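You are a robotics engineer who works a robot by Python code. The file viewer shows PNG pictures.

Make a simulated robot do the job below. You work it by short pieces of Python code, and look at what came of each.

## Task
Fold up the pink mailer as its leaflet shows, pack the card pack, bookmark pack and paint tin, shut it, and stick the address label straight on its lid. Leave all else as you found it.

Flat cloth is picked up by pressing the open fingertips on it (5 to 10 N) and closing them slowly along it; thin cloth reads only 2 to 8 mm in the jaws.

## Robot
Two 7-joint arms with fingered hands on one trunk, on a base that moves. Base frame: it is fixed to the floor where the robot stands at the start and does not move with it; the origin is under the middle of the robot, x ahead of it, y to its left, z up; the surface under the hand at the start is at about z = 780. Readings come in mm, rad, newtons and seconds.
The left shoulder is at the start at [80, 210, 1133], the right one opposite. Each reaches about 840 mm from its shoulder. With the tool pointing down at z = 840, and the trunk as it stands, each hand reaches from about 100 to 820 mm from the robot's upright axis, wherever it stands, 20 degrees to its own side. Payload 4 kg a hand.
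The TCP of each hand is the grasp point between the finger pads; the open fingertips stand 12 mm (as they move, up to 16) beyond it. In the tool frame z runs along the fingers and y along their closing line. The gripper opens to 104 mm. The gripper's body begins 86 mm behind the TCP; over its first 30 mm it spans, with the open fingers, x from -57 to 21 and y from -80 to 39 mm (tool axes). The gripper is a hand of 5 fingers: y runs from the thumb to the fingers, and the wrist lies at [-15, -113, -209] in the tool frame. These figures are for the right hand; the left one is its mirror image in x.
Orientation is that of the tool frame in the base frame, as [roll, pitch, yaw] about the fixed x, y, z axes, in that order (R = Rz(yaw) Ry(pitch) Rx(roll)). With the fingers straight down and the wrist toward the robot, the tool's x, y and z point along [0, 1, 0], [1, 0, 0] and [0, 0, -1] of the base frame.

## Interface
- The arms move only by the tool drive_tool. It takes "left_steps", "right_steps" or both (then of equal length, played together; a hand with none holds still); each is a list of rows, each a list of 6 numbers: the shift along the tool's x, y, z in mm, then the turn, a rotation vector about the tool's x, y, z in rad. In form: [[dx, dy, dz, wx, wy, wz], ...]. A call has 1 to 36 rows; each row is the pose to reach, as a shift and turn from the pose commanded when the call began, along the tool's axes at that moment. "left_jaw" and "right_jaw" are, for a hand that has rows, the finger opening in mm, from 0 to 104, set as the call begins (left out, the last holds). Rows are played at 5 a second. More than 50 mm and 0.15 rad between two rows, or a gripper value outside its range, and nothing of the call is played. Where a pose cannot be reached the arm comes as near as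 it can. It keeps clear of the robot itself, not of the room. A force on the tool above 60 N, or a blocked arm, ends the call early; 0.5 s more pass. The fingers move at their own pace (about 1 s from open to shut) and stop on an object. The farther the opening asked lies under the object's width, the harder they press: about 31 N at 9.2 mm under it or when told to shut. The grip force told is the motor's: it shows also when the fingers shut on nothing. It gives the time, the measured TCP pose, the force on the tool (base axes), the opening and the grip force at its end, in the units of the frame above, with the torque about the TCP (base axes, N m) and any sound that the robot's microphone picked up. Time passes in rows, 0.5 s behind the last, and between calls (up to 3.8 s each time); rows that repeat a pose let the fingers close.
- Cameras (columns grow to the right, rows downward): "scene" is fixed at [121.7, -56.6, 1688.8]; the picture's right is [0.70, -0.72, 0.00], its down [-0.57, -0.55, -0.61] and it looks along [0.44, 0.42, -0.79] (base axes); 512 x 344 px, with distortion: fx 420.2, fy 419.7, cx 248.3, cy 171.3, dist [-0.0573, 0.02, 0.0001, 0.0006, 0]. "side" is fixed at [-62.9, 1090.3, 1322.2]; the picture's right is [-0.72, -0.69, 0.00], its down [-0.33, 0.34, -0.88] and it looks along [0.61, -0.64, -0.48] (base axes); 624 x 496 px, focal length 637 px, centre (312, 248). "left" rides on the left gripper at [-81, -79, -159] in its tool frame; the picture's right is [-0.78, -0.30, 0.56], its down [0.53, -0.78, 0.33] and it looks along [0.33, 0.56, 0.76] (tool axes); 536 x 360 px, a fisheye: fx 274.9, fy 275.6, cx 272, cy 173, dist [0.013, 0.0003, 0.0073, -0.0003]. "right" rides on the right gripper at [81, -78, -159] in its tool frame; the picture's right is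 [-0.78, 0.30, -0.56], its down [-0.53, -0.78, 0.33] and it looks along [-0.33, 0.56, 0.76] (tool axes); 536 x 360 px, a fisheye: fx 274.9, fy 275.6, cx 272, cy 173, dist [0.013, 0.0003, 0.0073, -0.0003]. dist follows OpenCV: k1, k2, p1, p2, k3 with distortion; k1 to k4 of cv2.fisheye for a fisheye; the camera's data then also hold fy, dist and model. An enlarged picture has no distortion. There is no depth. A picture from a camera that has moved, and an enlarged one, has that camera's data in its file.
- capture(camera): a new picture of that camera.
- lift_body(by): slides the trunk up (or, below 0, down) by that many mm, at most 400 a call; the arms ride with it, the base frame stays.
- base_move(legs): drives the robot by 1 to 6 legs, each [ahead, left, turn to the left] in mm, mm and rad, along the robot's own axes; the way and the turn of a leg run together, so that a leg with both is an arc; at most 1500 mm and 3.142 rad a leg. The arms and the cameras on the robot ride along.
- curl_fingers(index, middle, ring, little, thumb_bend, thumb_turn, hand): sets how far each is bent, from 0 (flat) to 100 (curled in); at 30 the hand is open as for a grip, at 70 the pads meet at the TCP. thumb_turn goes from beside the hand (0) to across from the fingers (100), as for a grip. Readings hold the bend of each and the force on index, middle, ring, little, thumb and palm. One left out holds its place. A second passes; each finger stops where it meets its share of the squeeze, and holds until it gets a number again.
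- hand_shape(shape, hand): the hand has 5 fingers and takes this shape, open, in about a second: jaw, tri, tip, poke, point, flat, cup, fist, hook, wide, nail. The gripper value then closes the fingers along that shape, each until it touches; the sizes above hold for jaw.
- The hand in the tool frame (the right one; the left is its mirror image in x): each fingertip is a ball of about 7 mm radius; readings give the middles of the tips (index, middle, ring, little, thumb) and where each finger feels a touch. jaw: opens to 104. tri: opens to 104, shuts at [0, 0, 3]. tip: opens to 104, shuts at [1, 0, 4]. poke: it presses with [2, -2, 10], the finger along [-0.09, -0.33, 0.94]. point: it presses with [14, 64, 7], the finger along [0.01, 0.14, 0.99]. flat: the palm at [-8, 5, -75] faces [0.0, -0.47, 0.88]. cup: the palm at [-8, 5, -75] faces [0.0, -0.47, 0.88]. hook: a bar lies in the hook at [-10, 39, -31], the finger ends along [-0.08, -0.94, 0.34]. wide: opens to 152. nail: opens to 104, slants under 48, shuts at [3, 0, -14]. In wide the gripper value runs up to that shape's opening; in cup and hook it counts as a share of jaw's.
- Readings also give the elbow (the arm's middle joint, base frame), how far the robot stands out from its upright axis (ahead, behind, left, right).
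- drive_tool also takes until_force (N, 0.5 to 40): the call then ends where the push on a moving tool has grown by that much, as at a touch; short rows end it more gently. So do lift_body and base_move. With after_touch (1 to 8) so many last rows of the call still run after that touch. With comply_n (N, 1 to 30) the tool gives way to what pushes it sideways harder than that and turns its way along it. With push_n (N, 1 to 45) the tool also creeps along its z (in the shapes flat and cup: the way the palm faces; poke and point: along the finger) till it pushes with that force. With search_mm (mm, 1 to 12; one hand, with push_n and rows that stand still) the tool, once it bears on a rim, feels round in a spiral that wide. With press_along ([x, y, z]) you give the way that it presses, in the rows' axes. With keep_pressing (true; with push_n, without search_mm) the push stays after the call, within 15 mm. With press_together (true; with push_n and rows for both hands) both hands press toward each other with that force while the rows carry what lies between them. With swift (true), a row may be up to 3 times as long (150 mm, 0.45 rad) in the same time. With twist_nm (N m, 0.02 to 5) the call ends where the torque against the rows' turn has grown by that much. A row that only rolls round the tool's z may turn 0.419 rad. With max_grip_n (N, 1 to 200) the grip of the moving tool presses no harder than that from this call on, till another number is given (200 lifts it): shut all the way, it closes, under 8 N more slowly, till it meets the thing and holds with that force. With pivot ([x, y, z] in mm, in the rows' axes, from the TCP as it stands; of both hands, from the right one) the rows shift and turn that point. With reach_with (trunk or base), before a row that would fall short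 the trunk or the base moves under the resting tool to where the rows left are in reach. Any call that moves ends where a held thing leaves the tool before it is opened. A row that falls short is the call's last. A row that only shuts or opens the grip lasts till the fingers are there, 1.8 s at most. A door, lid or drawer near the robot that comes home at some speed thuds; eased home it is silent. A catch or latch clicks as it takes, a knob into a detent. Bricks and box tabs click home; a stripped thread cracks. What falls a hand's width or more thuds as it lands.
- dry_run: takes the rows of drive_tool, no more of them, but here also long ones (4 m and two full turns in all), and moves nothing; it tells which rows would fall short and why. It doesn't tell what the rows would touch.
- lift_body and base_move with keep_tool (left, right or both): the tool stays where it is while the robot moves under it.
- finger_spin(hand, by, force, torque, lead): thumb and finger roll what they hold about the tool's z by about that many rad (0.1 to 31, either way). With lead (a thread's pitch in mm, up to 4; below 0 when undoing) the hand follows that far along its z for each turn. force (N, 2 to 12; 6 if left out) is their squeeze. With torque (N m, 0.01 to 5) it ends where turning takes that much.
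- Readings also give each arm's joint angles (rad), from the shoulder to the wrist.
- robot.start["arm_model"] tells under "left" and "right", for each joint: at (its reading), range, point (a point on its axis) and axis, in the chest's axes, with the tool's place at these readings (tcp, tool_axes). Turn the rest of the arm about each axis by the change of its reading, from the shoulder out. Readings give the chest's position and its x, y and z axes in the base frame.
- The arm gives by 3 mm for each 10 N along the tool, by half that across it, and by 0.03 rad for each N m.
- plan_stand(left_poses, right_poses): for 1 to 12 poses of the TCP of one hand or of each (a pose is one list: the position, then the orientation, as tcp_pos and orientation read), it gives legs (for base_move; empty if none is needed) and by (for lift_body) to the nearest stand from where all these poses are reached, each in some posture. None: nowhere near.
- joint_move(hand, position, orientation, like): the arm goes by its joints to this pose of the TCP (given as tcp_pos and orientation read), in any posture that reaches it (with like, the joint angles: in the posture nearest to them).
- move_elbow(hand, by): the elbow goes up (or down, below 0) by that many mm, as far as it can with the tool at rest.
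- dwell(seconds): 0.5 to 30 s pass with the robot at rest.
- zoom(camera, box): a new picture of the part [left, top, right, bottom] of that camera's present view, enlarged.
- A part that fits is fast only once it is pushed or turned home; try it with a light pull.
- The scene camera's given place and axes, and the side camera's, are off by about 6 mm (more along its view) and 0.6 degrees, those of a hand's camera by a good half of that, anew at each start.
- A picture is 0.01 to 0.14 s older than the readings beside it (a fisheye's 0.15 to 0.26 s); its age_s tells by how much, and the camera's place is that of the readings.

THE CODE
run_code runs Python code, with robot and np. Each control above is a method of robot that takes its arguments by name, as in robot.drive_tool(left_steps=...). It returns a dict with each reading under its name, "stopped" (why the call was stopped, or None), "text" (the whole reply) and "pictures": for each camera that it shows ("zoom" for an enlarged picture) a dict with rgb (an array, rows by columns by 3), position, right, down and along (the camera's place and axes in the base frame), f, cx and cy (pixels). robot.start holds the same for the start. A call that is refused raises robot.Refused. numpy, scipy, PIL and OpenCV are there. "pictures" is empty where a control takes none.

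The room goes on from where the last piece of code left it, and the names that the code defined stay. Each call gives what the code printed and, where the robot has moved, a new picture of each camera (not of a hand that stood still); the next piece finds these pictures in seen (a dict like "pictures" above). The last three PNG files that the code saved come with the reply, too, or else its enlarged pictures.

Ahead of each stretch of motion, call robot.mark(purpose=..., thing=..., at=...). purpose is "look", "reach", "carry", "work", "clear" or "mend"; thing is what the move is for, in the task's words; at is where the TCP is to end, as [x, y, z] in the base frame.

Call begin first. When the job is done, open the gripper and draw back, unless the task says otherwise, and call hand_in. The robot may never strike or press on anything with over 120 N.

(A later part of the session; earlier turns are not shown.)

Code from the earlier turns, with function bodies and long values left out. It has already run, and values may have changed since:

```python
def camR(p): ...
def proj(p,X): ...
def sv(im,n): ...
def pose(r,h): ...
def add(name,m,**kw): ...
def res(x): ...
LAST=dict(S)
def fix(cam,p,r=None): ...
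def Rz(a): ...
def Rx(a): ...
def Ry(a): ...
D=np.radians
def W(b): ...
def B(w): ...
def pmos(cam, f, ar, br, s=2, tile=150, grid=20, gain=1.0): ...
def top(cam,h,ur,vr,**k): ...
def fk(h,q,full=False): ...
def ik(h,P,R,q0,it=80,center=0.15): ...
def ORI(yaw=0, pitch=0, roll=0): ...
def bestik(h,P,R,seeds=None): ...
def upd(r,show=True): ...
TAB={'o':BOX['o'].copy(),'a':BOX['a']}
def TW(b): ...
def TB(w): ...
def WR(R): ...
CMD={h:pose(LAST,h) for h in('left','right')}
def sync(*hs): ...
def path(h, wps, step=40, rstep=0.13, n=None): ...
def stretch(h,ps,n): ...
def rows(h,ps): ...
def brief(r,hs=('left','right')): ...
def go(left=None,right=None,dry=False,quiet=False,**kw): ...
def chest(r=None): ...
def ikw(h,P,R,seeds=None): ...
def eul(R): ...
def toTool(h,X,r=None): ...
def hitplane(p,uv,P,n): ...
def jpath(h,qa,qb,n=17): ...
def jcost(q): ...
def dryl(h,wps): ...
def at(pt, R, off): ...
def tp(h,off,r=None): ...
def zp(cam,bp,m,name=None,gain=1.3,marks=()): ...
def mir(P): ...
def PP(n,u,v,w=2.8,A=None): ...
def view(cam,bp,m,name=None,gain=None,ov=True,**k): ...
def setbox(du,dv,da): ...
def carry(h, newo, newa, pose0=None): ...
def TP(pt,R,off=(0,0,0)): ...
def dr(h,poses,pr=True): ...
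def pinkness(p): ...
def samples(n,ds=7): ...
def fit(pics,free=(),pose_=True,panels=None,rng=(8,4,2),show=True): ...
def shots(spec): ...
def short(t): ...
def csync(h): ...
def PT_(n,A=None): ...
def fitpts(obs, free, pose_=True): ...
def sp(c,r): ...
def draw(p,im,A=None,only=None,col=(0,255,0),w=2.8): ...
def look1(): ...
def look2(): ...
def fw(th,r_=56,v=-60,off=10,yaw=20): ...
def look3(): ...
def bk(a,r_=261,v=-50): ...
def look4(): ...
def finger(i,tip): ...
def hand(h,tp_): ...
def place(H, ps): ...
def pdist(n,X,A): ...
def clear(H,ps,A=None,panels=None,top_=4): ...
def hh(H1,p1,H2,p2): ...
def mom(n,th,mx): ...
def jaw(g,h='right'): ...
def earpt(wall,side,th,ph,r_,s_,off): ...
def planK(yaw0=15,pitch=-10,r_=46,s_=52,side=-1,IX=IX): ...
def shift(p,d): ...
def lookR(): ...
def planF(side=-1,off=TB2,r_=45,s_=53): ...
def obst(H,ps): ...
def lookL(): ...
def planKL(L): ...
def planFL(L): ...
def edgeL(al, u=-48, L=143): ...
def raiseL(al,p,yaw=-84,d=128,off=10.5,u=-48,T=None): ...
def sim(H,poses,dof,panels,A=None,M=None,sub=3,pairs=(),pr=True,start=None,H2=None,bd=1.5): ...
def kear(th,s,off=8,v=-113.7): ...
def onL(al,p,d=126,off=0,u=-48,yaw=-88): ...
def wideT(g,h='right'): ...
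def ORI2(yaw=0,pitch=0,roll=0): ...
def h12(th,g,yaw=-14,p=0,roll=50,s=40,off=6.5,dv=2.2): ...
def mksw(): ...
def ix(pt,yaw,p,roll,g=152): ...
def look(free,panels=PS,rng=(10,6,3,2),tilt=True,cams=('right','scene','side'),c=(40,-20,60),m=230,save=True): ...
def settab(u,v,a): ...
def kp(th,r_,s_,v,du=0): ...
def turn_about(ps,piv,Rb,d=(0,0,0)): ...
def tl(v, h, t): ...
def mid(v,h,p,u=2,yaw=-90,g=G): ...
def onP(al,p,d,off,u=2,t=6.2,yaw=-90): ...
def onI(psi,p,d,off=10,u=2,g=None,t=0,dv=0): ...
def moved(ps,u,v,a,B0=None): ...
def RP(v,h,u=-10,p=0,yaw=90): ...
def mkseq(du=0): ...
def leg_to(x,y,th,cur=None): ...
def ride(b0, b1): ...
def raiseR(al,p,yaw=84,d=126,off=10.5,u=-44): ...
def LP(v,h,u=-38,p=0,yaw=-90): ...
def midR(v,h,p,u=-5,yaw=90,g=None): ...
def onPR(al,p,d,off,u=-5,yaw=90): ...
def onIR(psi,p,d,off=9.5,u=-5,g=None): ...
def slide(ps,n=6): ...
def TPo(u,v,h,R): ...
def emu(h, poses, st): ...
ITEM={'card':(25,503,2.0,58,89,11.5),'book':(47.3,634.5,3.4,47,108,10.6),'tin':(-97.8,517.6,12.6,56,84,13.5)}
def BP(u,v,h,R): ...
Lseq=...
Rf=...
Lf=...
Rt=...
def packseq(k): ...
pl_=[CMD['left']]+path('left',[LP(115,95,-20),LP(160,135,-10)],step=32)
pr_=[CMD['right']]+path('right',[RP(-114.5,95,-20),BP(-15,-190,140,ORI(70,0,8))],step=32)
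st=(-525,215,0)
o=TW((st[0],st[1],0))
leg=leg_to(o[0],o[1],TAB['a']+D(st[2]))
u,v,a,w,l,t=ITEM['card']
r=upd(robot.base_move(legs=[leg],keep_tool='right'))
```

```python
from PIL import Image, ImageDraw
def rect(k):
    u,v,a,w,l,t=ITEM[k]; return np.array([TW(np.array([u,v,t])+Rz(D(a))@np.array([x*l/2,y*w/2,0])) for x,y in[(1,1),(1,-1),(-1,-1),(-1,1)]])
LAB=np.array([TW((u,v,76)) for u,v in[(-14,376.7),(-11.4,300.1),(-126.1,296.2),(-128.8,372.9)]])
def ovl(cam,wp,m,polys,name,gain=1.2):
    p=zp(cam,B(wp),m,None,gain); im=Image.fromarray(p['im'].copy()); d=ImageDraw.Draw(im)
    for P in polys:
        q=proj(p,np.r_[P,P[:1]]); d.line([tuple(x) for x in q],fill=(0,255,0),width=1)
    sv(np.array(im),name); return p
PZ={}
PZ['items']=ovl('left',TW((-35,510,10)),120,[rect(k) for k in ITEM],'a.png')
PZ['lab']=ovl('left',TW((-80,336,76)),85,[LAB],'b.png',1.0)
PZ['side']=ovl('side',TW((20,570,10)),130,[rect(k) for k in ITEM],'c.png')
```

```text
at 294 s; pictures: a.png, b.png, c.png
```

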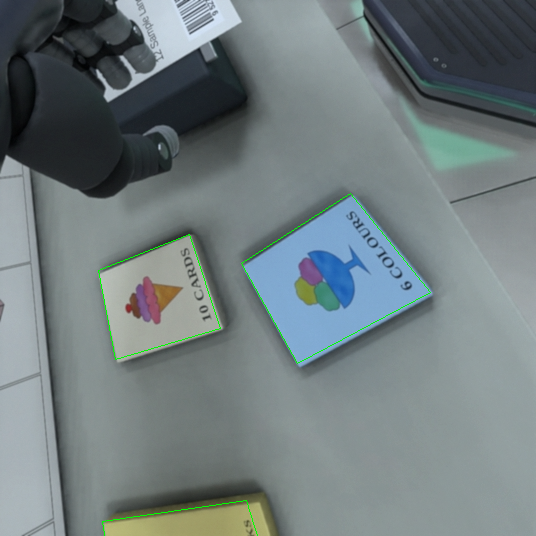

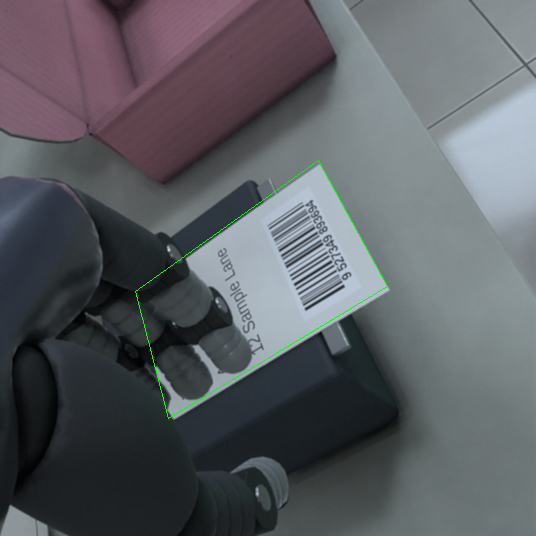

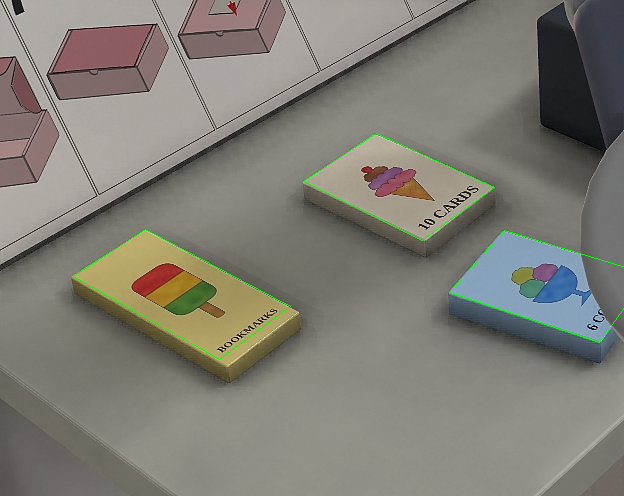

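```python
ITEM={'card':(25,504.3,2.0,58,89,11.5),'book':(44,635.5,3.4,47,115,10.6),'tin':(-97.8,519,12.6,56,84,13.5)}
def grasp(k,h,du=-2):
    u,v,a,w,l,t=ITEM[k]; d=Rz(D(a))@np.array([du,0,0]); return TPo(u+d[0],v+d[1],h,ORI(-90+a))
H74=hand('left',jaw(74,'left'))
pp=path('left',[(*TPo(-15,480,105,ORI(-88)),40),(*grasp('card',60),40),(*grasp('card',24),20),(*grasp('card',16),8),(*grasp('card',12),4)])
ob=[obst(H74,p) for p in pp]; print(min(ob)); t=dr('left',pp)
if t.startswith('every') and min(ob)[0]>8:
    r=go(left=pp,left_jaw=74); print(TB(pose(r,'left')[0]).round(1),r.get('left_touch'))
    ovl('left',TW((25,504,10)),80,[rect('card')],'a.png')
```

```text
(32.9, 'disp', 'mid3')
every row is in reach
left tcp [ 97.2 463.4  12.4] cmd err [-1.3 -0.3  0.4] rot err 0.006 F [-0.5  0.   3.1] gap 71.7 ff [0.0, 3.3, 0.0, 0.1, 0.0, 0.0]
   tips [[92.4, 419.3, 8.4], [109.7, 418.8, 9.8], [127.7, 420.9, 12.5], [140.7, 419.7, 26.3], [95.3, 508.5, 9.1]]
  > left joints allow a turn about the tool's z of: [1.047, -3.142]
[ 21.7 503.9  12.4] [None, [8.7, 44.0, 10.9], None, None, None]
at 296 s; pictures: scene, left, side, a.png
```

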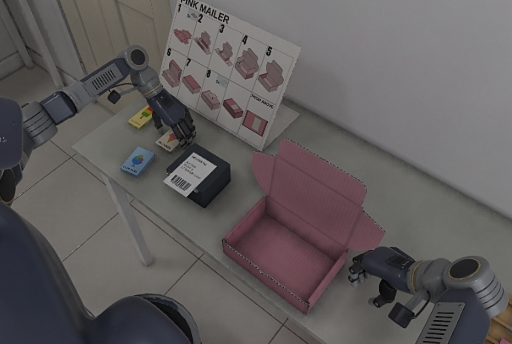

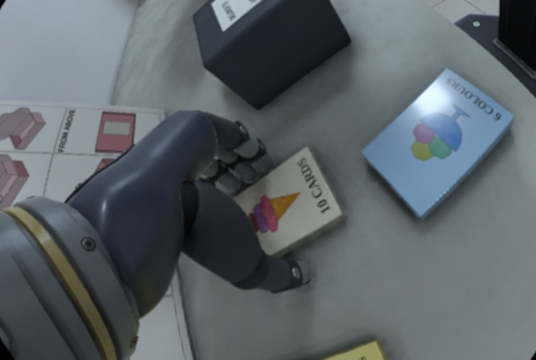

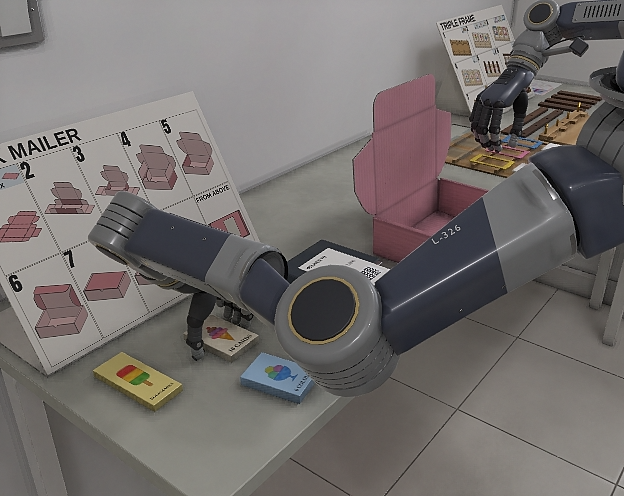

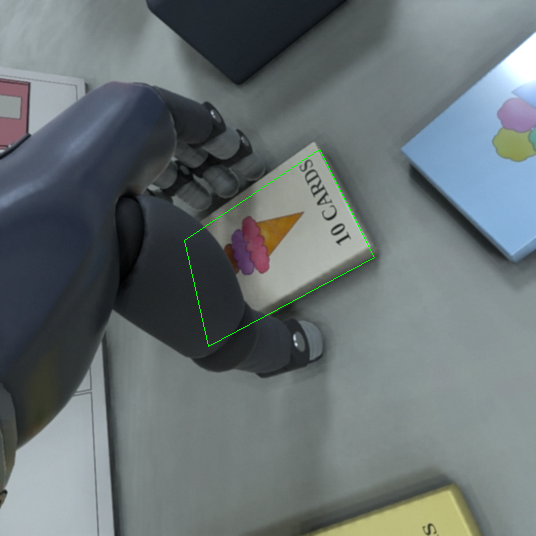

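```python
r=go(left=[CMD['left']]*4,left_jaw=40,max_grip_n=12); print(r.get('left_touch'),r['left_elbow'])
if 50<r['left_finger_gap']<64:
    robot.mark(purpose='carry',thing='card pack',at=W((2,0,15)).round().tolist())
    pp=path('left',[(*grasp('card',22),6),(*grasp('card',60),22),(*TPo(10,470,125,ORI(-88)),38)])
    r=go(left=pp); print(r.get('left_touch'))
    p=zp('side',B(pose(r,'left')[0]),70,'a.png',1.4); p=zp('left',B(pose(r,'left')[0]),70,'b.png',1.2)
```

```text
left tcp [ 98.  463.2  12.9] cmd err [-0.6 -0.5  0.9] rot err 0.002 F [-0.5 -0.6  5. ] gap 51.8 ff [7.4, 3.7, 1.6, 0.1, 13.2, 0.1]
   tips [[93.2, 430.0, 9.0], [110.3, 430.0, 9.3], [126.3, 431.6, 13.1], [141.6, 435.7, 24.8], [96.7, 498.1, 9.6]]
  > left joints allow a turn about the tool's z of: [1.047, -3.142]
[[-7.1, 29.8, 5.0], [10.3, 29.0, 4.7], [26.6, 28.5, 0.2], None, [-1.3, -31.1, 5.0]] [238.5, 747.1, 997.0]
left tcp [ 86.2 430.1 123.3] cmd err [ 0.3  0.8 -1.7] rot err 0.002 F [-0.4  0.2 -1. ] gap 51.5 ff [6.3, 3.2, 1.6, 0.0, 11.0, 0.0]
   tips [[81.5, 396.9, 119.3], [98.6, 397.0, 119.6], [114.5, 398.6, 123.4], [129.9, 402.7, 135.2], [84.8, 465.0, 120.1]]
  > left joints allow a turn about the tool's z of: [1.571, -4.189]
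[[-5.3, 27.9, 3.3], [11.2, 28.3, 4.1], [26.3, 27.8, 0.4], None, [-0.1, -29.7, 3.0]]
at 299 s; pictures: scene, left, side, a.png, b.png
```

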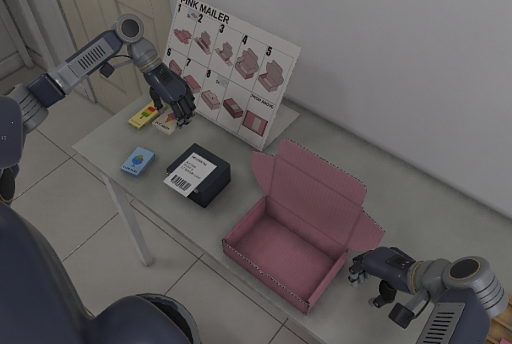

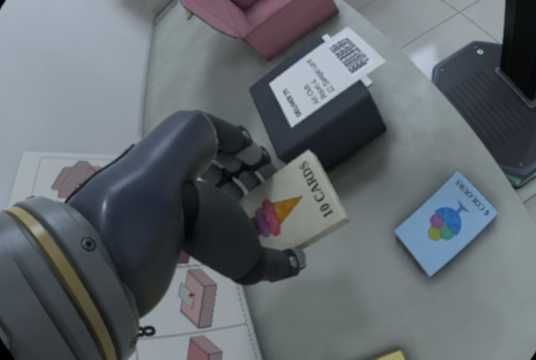

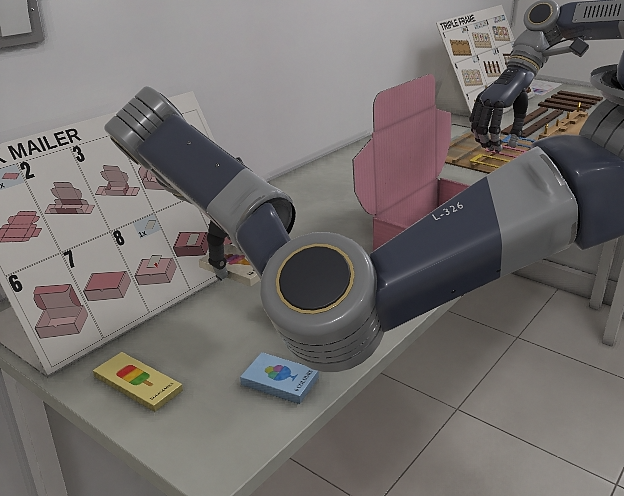

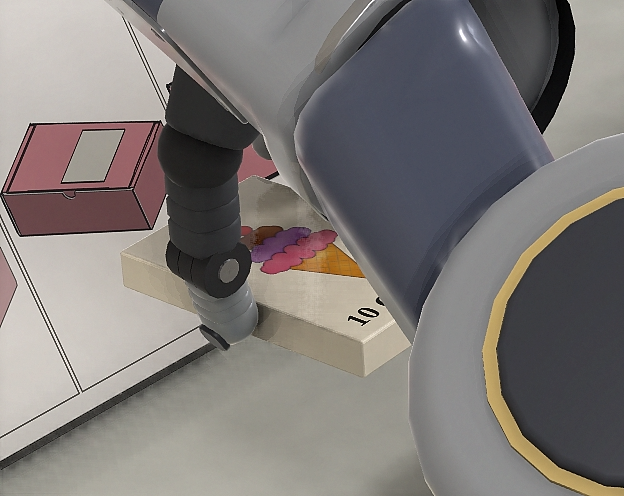

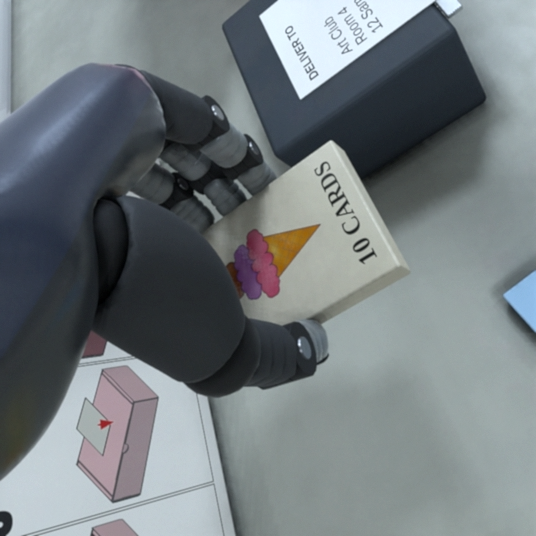

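```python
for c in ['scene','side','left']:
    r=robot.capture(camera=c)
    from PIL import Image
    im=Image.fromarray(r['pictures'][c]['rgb']); im=im.resize((im.width*2,im.height*2),Image.LANCZOS); im.save(f'{c}.png')
```

```text
at 299 s; pictures: scene.png, side.png, left.png
```

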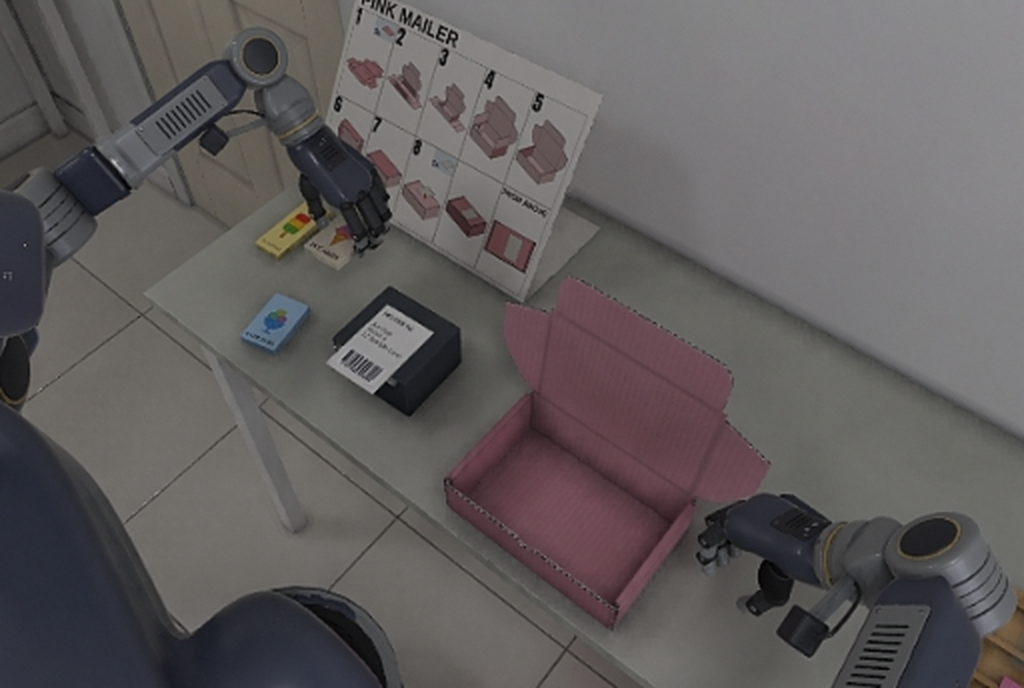

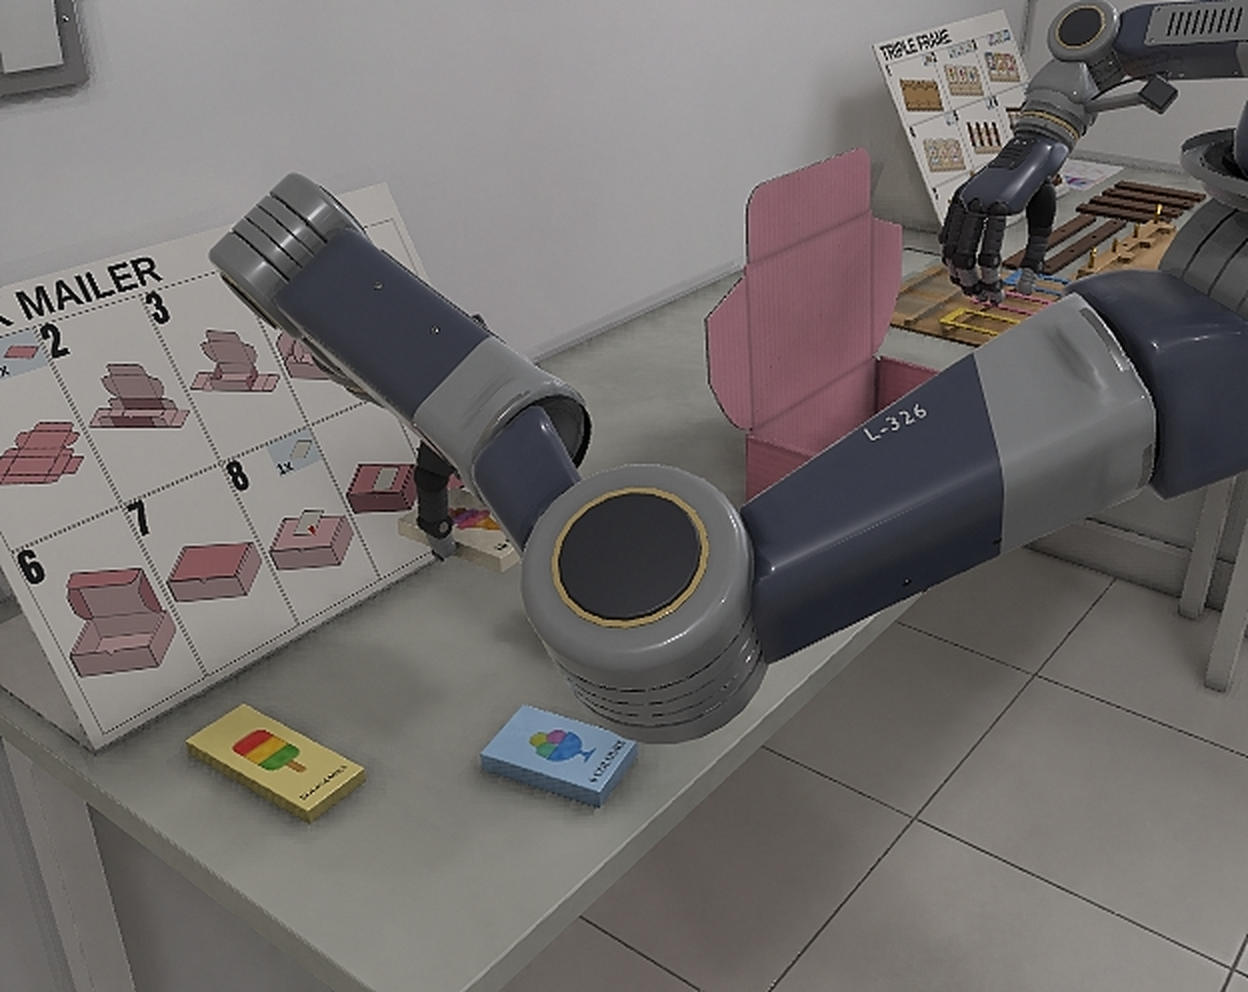

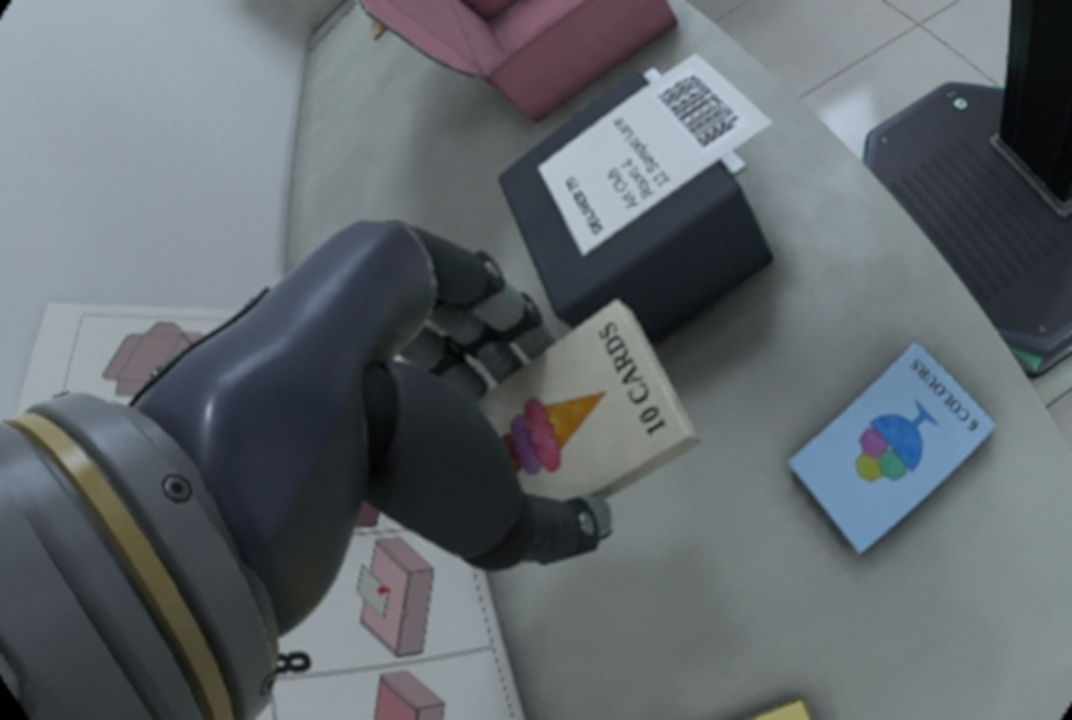

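```python
P8=['F','K','lid','tuck','dL','dR','oR','oL','iL','iR','sL','sR']
HL=hand('left',LAST['left_fingertips']); HR=hand('right',LAST['right_fingertips'])
print(B(CMD['left'][0]))
wps=[BP(20,310,125,ORI(-89)),BP(-6,200,125,ORI(-90)),BP(-4,50,120,ORI(-90)),BP(0,0,85,ORI(-90)),BP(0,0,40,ORI(-90)),BP(0,0,22,ORI(-90))+(18,),BP(0,0,15.5,ORI(-90))+(7,)]
ps=path('left',wps,step=45)
for p in ps: print(B(p[0]).round(),clear(HL,p,panels=P8,top_=2),obst(HL,p),hh(HL,p,HR,CMD['right']))
dr('left',ps)
H2=hand('left',jaw(74,'left'))
print(clear(H2,ps[-1],panels=P8))
```

```text
[ 85.84053236 429.35819359 125.        ]
[ 69. 400. 125.] [(112.8, 'table', 'th3'), (172.7, 'dL', 'mid1')] (39.1, 'disp', 'idx3') (482.6, 'mid1', 'mid1')
[ 53. 370. 125.] [(112.8, 'table', 'th3'), (144.5, 'dL', 'mid1')] (36.7, 'label', 'idx3') (451.0, 'mid1', 'mid1')
[ 36. 340. 125.] [(112.8, 'table', 'th3'), (118.3, 'dL', 'ring1')] (36.7, 'label', 'idx3') (419.7, 'mid1', 'mid1')
[ 20. 310. 125.] [(94.4, 'dL', 'ring1'), (112.8, 'table', 'th3')] (36.7, 'label', 'idx3') (388.9, 'mid1', 'mid1')
[ 11. 273. 125.] [(66.7, 'dL', 'lit1'), (112.8, 'table', 'th3')] (36.3, 'label', 'th3') (352.0, 'mid1', 'mid1')
[  3. 237. 125.] [(44.4, 'dL', 'lit1'), (87.9, 'oL', 'mid2')] (36.3, 'label', 'th3') (315.2, 'mid1', 'mid1')
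[ -6. 200. 125.] [(41.9, 'dL', 'lit3'), (62.2, 'sL', 'mid3')] (37.8, 'disp', 'th3') (278.7, 'mid1', 'mid1')
[ -5. 162. 124.] [(41.0, 'dL', 'lit3'), (42.0, 'sL', 'idx3')] (49.5, 'disp', 'th3') (241.3, 'mid1', 'mid1')
[ -5. 125. 122.] [(40.4, 'lid', 'lit3'), (41.4, 'dL', 'lit3')] (77.5, 'disp', 'th3') (203.9, 'mid1', 'mid1')
[ -5.  87. 121.] [(37.9, 'sL', 'th3'), (39.1, 'oL', 'th3')] (110.6, 'disp', 'th3') (166.6, 'mid1', 'mid1')
[ -4.  50. 120.] [(39.1, 'lid', 'lit3'), (42.5, 'tuck', 'palm')] (144.4, 'disp', 'th2') (129.4, 'mid1', 'mid1')
[ -2.  25. 102.] [(35.5, 'lid', 'lit3'), (36.1, 'tuck', 'wrist')] (162.1, 'disp', 'th2') (107.9, 'mid1', 'mid1')
[ 0.  0. 85.] [(20.7, 'tuck', 'wrist'), (31.8, 'lid', 'lit3')] (172.5, 'leaflet', 'wrist') (90.0, 'mid1', 'mid2')
[ 0.  0. 40.] [(14.3, 'tuck', 'wrist'), (17.9, 'lid', 'wrist')] (144.4, 'disp', 'wrist') (108.5, 'mid1', 'mid2')
[ 0.  0. 22.] [(9.8, 'table', 'th3'), (12.5, 'lid', 'wrist')] (130.0, 'disp', 'wrist') (117.6, 'mid1', 'mid2')
[ 0.  0. 15.] [(3.3, 'table', 'th3'), (11.4, 'lid', 'wrist')] (124.9, 'disp', 'wrist') (120.9, 'mid1', 'mid2')
every row is in reach
[(3.5, 'table', 'th3'), (11.4, 'lid', 'wrist'), (11.8, 'dL', 'wrist'), (12.0, 'tuck', 'wrist')]
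at 299 s; pictures: scene, side
```

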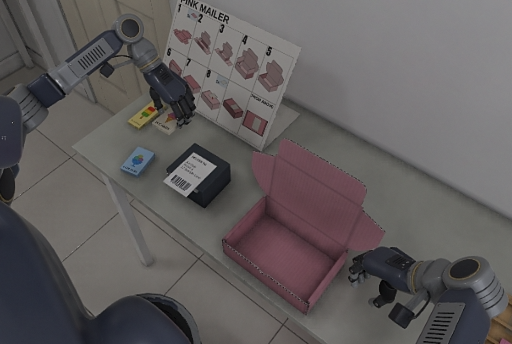

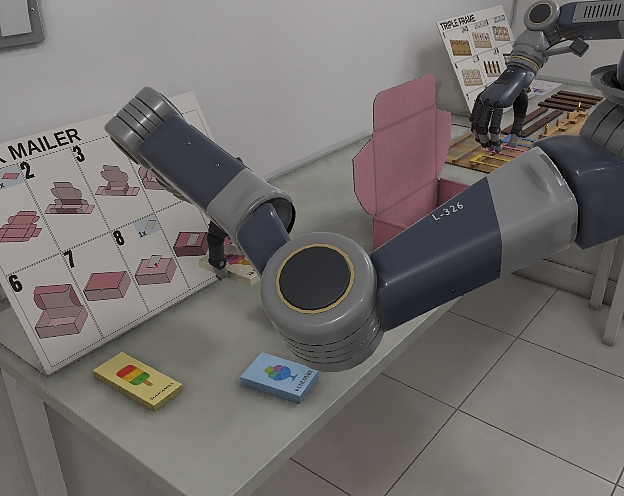

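```python
wps=[BP(20,310,125,ORI(-89)),BP(-8,200,125,ORI(-90)),BP(-8,50,120,ORI(-90)),BP(-5,0,85,ORI(-90)),BP(-4,0,42,ORI(-90)),BP(-4,0,22,ORI(-90))+(20,),BP(-4,0,15,ORI(-90))+(7,)]
ps=path('left',wps,step=45)
robot.mark(purpose='carry',thing='card pack',at=ps[-1][0].round().tolist())
r=go(left=ps)
view('scene',(0,0,60),220,'a.png',ov=False); view('left',(0,0,10),130,'b.png',ov=False);
```

```text
left tcp [-3.7 -1.8 16.6] cmd err [ 0.3 -1.8  1.6] rot err 0.004 F [ 0.3 -1.1  2.9] gap 51.7 ff [7.8, 3.5, 1.5, 0.1, 12.2, 0.1]
   tips [[-9.9, -34.8, 12.7], [7.2, -35.5, 12.9], [23.3, -34.6, 16.6], [38.8, -31.1, 28.4], [-3.5, 33.1, 13.3]]
  > left joints allow a turn about the tool's z of: [1.047, -2.793]
at 303 s; pictures: scene, left, side, a.png, b.png
```

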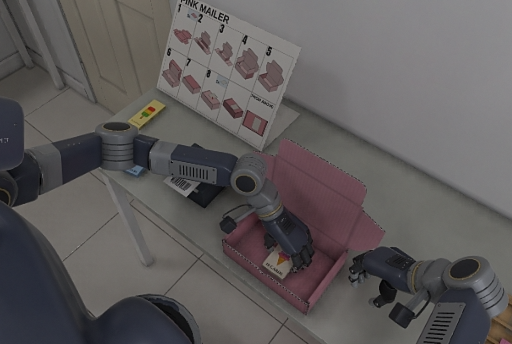

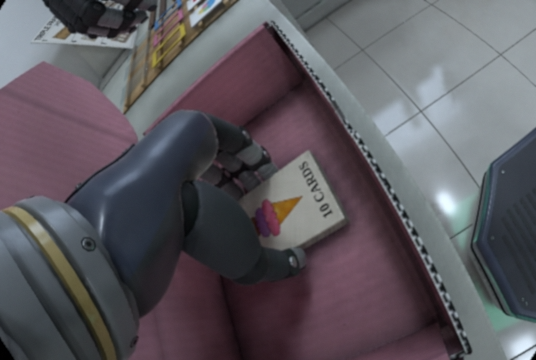

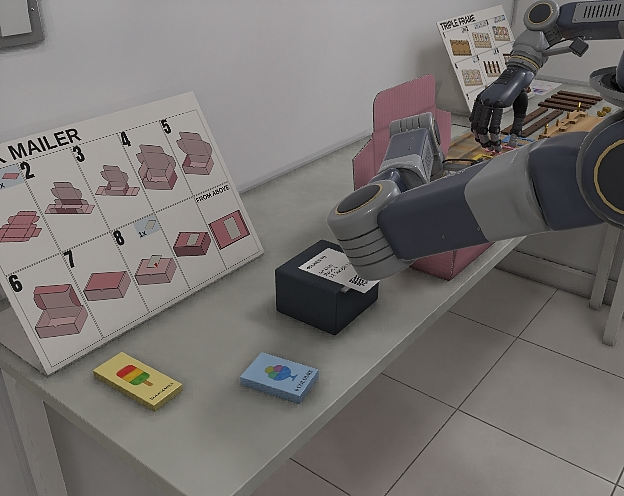

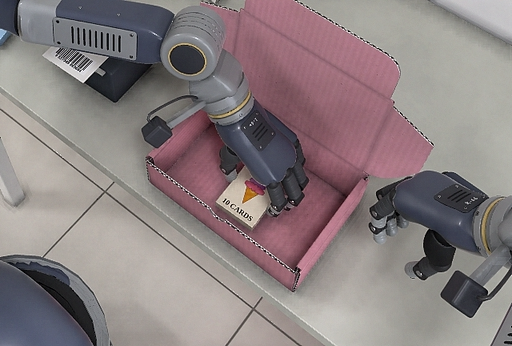

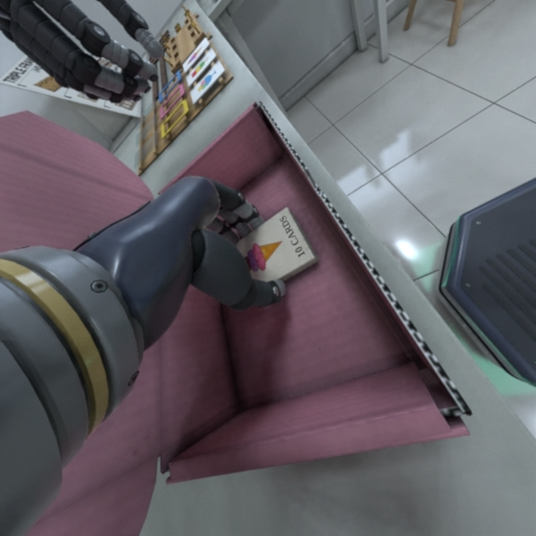

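```python
print('elbow',TB(np.array(LAST['left_elbow'])).round())
H2=hand('left',jaw(68,'left'))
p1=path('left',[BP(-4,0,16.5,ORI(-90)),BP(-4,0,17.5,ORI(-90)),BP(-4,0,20,ORI(-90)),BP(-4,0,40,ORI(-90)),BP(-6,0,80,ORI(-90)),BP(-8,30,112,ORI(-90))],step=45)
c0=CMD['left']; CMD['left']=p1[-1]
p2=path('left',[BP(-8,200,115,ORI(-90)),TPo(-30,420,115,ORI(-89)),TPo(15,570,100,ORI(-87.5)),grasp('book',60,-6)],step=48)
CMD['left']=c0
print(min((clear(H2,p,panels=P8,top_=1)[0] for p in p1[3:]+p2)),min(obst(H2,p) for p in p1+p2))
t=dr('left',p1+p2)
if t.startswith('every'):
    robot.mark(purpose='clear',thing='card pack',at=p1[-1][0].round().tolist())
    r=go(left=p1,left_jaw=68)
    if not r['stopped']:
        robot.mark(purpose='reach',thing='bookmark pack',at=grasp('book',12,-6)[0].round().tolist())
        r=go(left=p2)
        ovl('left',TW((44,635,10)),110,[rect('book')],'b.png'); view('scene',(0,0,40),200,'a.png',ov=False)
```

```text
elbow [-182.  434.  213.]
(18.3, 'tuck', 'wrist') (26.5, 'label', 'th3')
every row is in reach
left tcp [ -8.8  30.9 112.8] cmd err [-0.8  0.9  0.8] rot err 0.004 F [-0.7 -0.4  0.4] gap 68.8 ff [0.0, 0.0, 0.0, 0.0, 0.1, 0.0]
   tips [[-14.8, -9.6, 109.7], [2.4, -9.8, 108.1], [18.4, -10.1, 112.6], [33.6, -11.4, 126.0], [-8.5, 74.9, 109.8]]
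  > left joints allow a turn about the tool's z of: [1.571, -3.142]
left tcp [112.4 595.   58.9] cmd err [ 0.   0.2 -1.1] rot err 0.006 F [ 0.5  0.5 -0.7] gap 68.8 ff [0.0, 0.1, 0.1, 0.0, 0.1, 0.0]
   tips [[108.9, 554.2, 55.7], [126.1, 555.0, 54.1], [142.1, 555.7, 58.8], [157.3, 555.2, 72.2], [109.7, 636.4, 55.5]]
  > left joints allow a turn about the tool's z of: [0.0, -4.189]
at 308 s; pictures: scene, left, side, b.png, a.png
```

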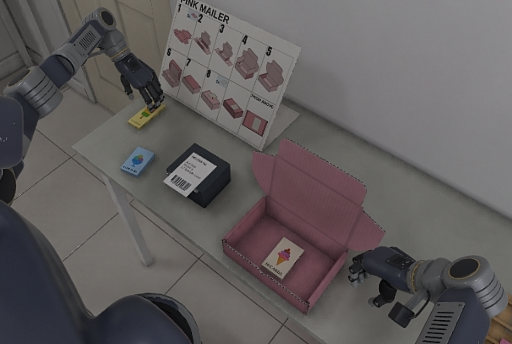

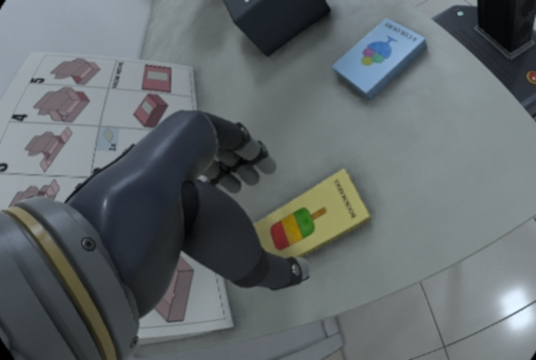

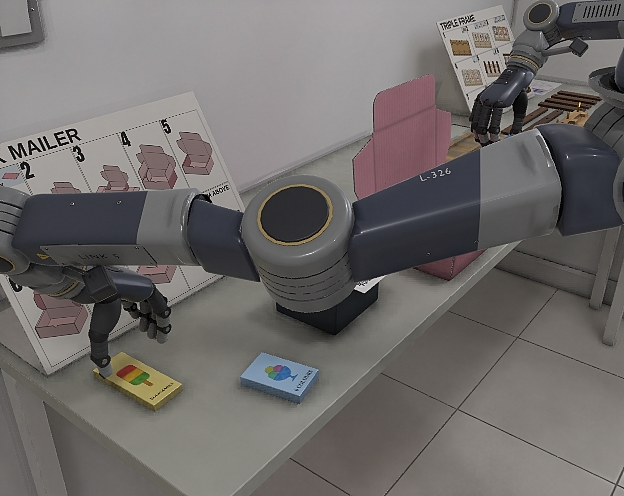

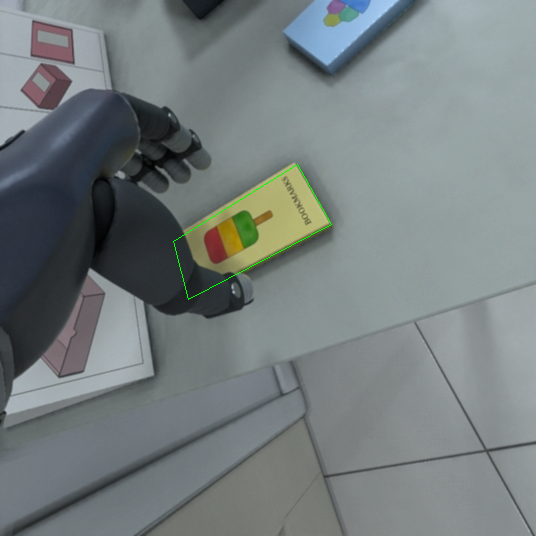

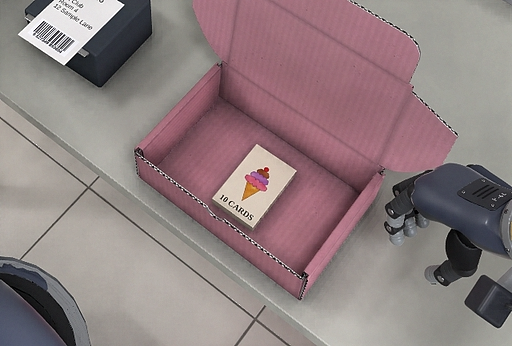

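```python
ITEM['book']=(44,634.7,3.4,47,115,10.6)
r=go(left=path('left',[grasp('book',24,-6),grasp('book',16,-6),grasp('book',12.3,-6)]))
if not r['stopped']:
    r=go(left=[CMD['left']]*4,left_jaw=29,max_grip_n=12)
```

```text
left tcp [112.2 593.1  13.7] cmd err [-0.3 -0.8  1.4] rot err 0.006 F [0.5 0.1 3.2] gap 68.8 ff [0.7, 1.7, 0.1, 0.0, 0.1, 0.1]
   tips [[108.7, 552.3, 10.6], [125.9, 553.2, 9.0], [141.9, 553.8, 13.7], [157.1, 553.4, 27.2], [109.4, 634.5, 10.2]]
  > left joints allow a turn about the tool's z of: [0.0, -4.014]
left tcp [112.5 592.7  13.9] cmd err [ 0.1 -1.3  1.6] rot err 0.005 F [ 0.3 -0.3  3.4] gap 42.6 ff [7.8, 3.7, 1.6, 0.0, 12.1, 0.0]
   tips [[108.3, 565.4, 9.7], [125.3, 566.5, 10.5], [142.3, 567.8, 15.0], [155.8, 571.9, 26.3], [109.7, 622.7, 10.4]]
  > left joints allow a turn about the tool's z of: [0.0, -4.014]
at 310 s; pictures: scene, left, side
```

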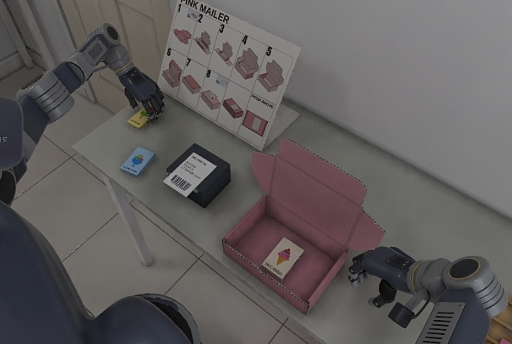

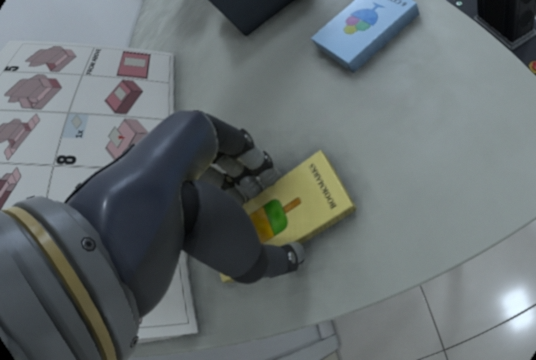

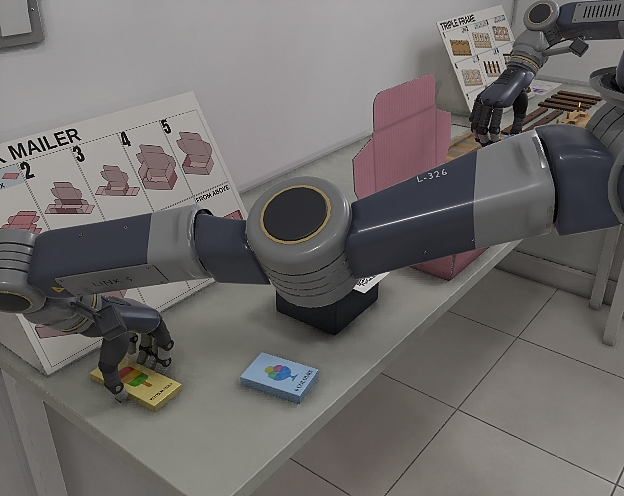

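```python
HL=hand('left',LAST['left_fingertips'])
wps=[grasp('book',22,-6),grasp('book',60,-6),TPo(15,560,110,ORI(-87.5)),TPo(-20,440,125,ORI(-89)),BP(20,310,125,ORI(-89.5)),BP(-8,200,125,ORI(-90)),BP(-8,50,120,ORI(-90)),BP(-5,0,88,ORI(-90)),BP(-4,0,52,ORI(-90)),BP(-4,0,34,ORI(-90))+(20,),BP(-4,0,27,ORI(-90))+(7,)]
ps=path('left',wps,step=45)
print(len(ps),min((clear(HL,p,panels=P8,top_=1)[0] for p in ps[3:])),min(obst(HL,p) for p in ps))
t=dr('left',ps)
if t.startswith('every'):
    robot.mark(purpose='carry',thing='bookmark pack',at=ps[-1][0].round().tolist())
    r=go(left=ps)
    view('scene',(0,0,40),170,'a.png',ov=False); view('left',(0,0,10),90,'b.png',ov=False);
```

```text
23 (14.5, 'table', 'th3') (30.7, 'leaflet', 'wrist')
every row is in reach
left tcp [-4.5 -0.9 28.9] cmd err [-0.5 -0.9  1.9] rot err 0.006 F [-0.7  1.9  3.5] gap 40.6 ff [7.0, 4.8, 1.4, 0.1, 12.4, 0.0]
   tips [[-10.5, -26.8, 24.9], [5.8, -27.1, 25.9], [23.6, -27.7, 29.9], [37.6, -23.5, 40.7], [-4.5, 30.9, 25.6]]
  > left joints allow a turn about the tool's z of: [1.047, -2.793]
at 315 s; pictures: scene, left, side, a.png, b.png
```

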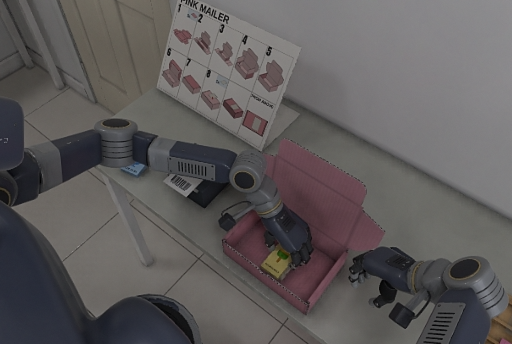

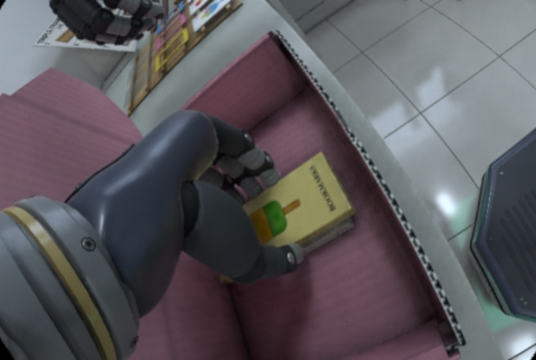

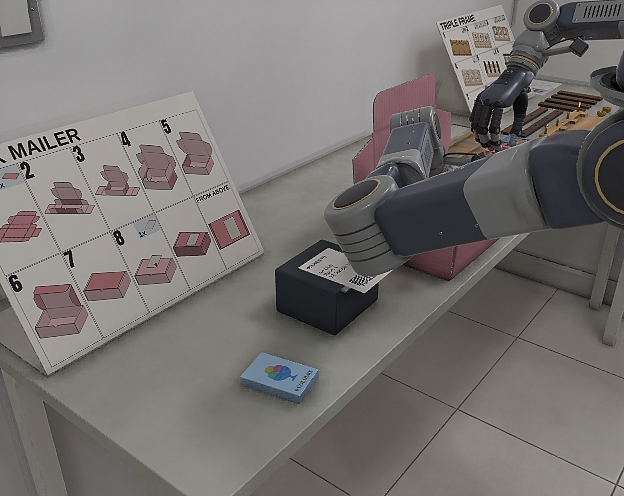

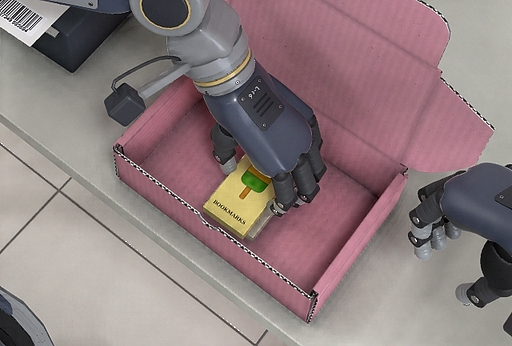

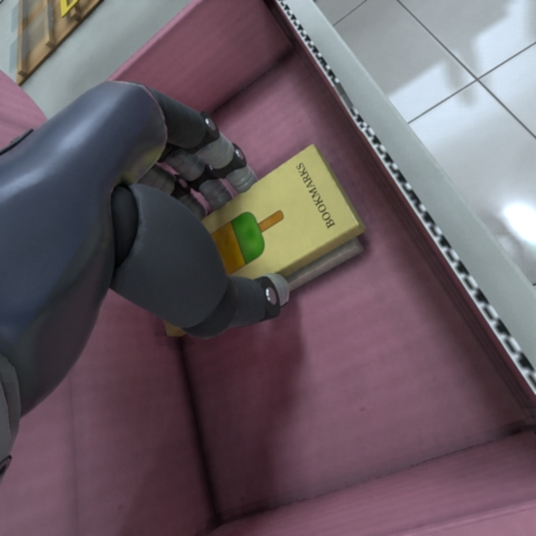

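```python
H2=hand('left',jaw(73,'left'))
p1=path('left',[BP(-4,0,29.3,ORI(-90)),BP(-4,0,30.3,ORI(-90)),BP(-4,0,33,ORI(-90)),BP(-4,0,52,ORI(-90)),BP(-6,0,86,ORI(-90)),BP(-8,30,114,ORI(-90))],step=45)
c0=CMD['left']; CMD['left']=p1[-1]
p2=path('left',[BP(-10,200,118,ORI(-87)),TPo(-95,420,118,ORI(-81)),TPo(-99,495,100,ORI(-78)),grasp('tin',60,-4)],step=48)
CMD['left']=c0
print(min((clear(H2,p,panels=P8,top_=1)[0] for p in p1[3:]+p2)),min(obst(H2,p) for p in p1+p2))
t=dr('left',p1+p2+[grasp('tin',12,-4)])
if t.startswith('every'):
    robot.mark(purpose='clear',thing='bookmark pack',at=p1[-1][0].round().tolist())
    r=go(left=p1,left_jaw=73)
    if not r['stopped']:
        robot.mark(purpose='reach',thing='paint tin',at=grasp('tin',12,-4)[0].round().tolist())
        r=go(left=p2)
        ovl('left',TW((-98,519,10)),90,[rect('tin')],'b.png'); view('scene',(0,0,40),170,'a.png',ov=False)
```

```text
(19.4, 'tuck', 'wrist') (27.7, 'disp', 'idx3')
every row is in reach
left tcp [ -7.5  27.3 114.4] cmd err [ 0.5 -2.7  0.4] rot err 0.005 F [-0.3  0.1 -0.1] gap 73.8 ff [0.0, 0.0, 0.0, 0.0, 0.0, 0.0]
   tips [[-13.6, -15.2, 111.0], [3.9, -15.9, 110.0], [20.4, -16.3, 114.2], [34.6, -19.6, 128.7], [-7.2, 72.0, 111.0]]
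  > left joints allow a turn about the tool's z of: [1.571, -3.142]
left tcp [-27.5 477.1  60.9] cmd err [-1.2  0.6  0.9] rot err 0.004 F [ 0.2 -0.1  0.3] gap 73.9 ff [0.0, 0.1, 0.1, 0.0, 0.1, 0.1]
   tips [[-23.8, 434.4, 57.2], [-6.6, 437.6, 56.3], [9.6, 440.9, 60.6], [24.1, 440.8, 75.2], [-37.2, 520.8, 57.8]]
  > left joints allow a turn about the tool's z of: [2.269, -2.269]
at 319 s; pictures: scene, left, side, b.png, a.png
```

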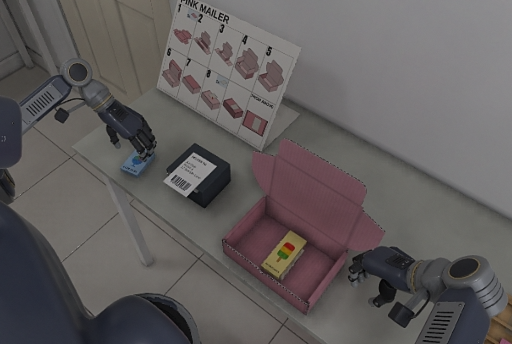

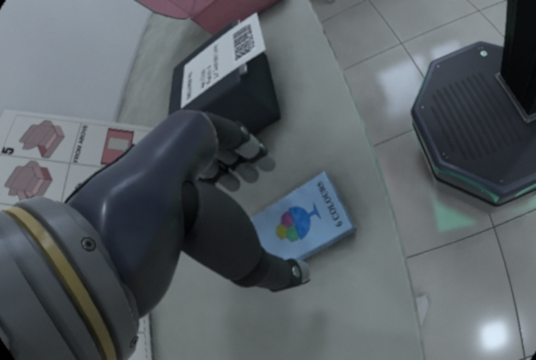

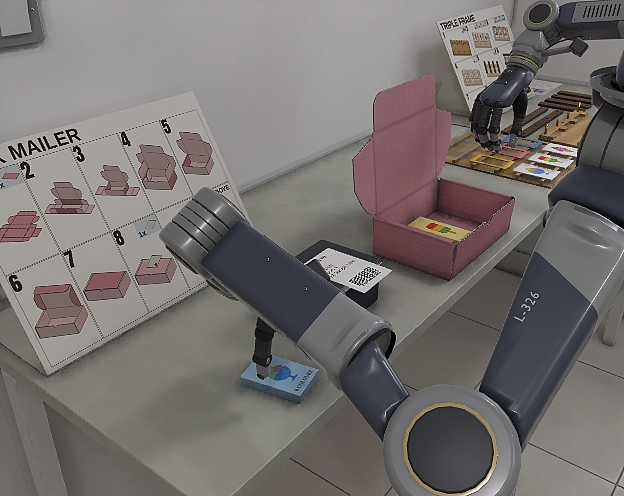

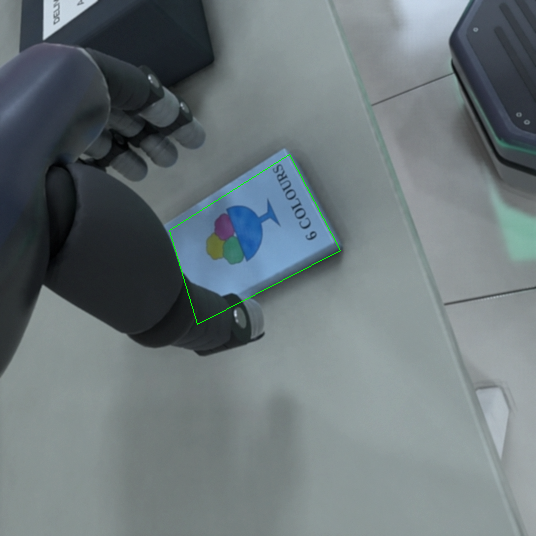

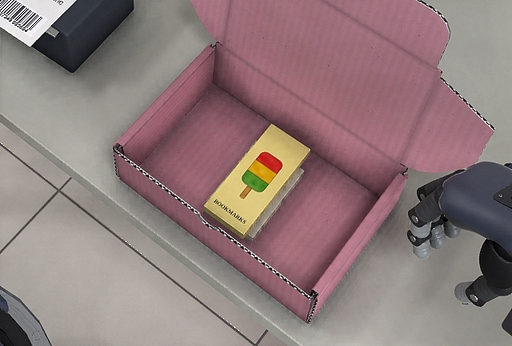

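```python
ITEM['tin']=(-97.3,517,12.6,56,84,13.5)
r=go(left=path('left',[grasp('tin',26,-4),grasp('tin',17,-4),grasp('tin',12.8,-4)]))
if not r['stopped']:
    r=go(left=[CMD['left']]*4,left_jaw=38,max_grip_n=12)
```

```text
left tcp [-25.8 473.1  13.5] cmd err [-0.1 -1.5  0.7] rot err 0.004 F [-0.5 -0.5  1.8] gap 73.9 ff [0.0, 1.1, 0.0, 0.0, 0.1, 0.0]
   tips [[-22.2, 430.3, 9.9], [-5.1, 431.9, 9.1], [11.2, 436.8, 13.3], [25.6, 436.7, 27.9], [-35.5, 516.7, 10.3]]
  > left joints allow a turn about the tool's z of: [2.269, -2.618]
left tcp [-25.7 473.3  13.4] cmd err [ 0.  -1.3  0.6] rot err 0.003 F [ 0.5 -0.5  1.5] gap 48.6 ff [8.2, 3.5, 1.6, 0.0, 11.7, 0.1]
   tips [[-25.0, 442.9, 9.7], [-7.8, 446.1, 9.4], [9.2, 450.2, 13.0], [21.9, 457.3, 26.9], [-33.2, 508.0, 10.3]]
  > left joints allow a turn about the tool's z of: [2.269, -2.618]
at 322 s; pictures: scene, left, side
```

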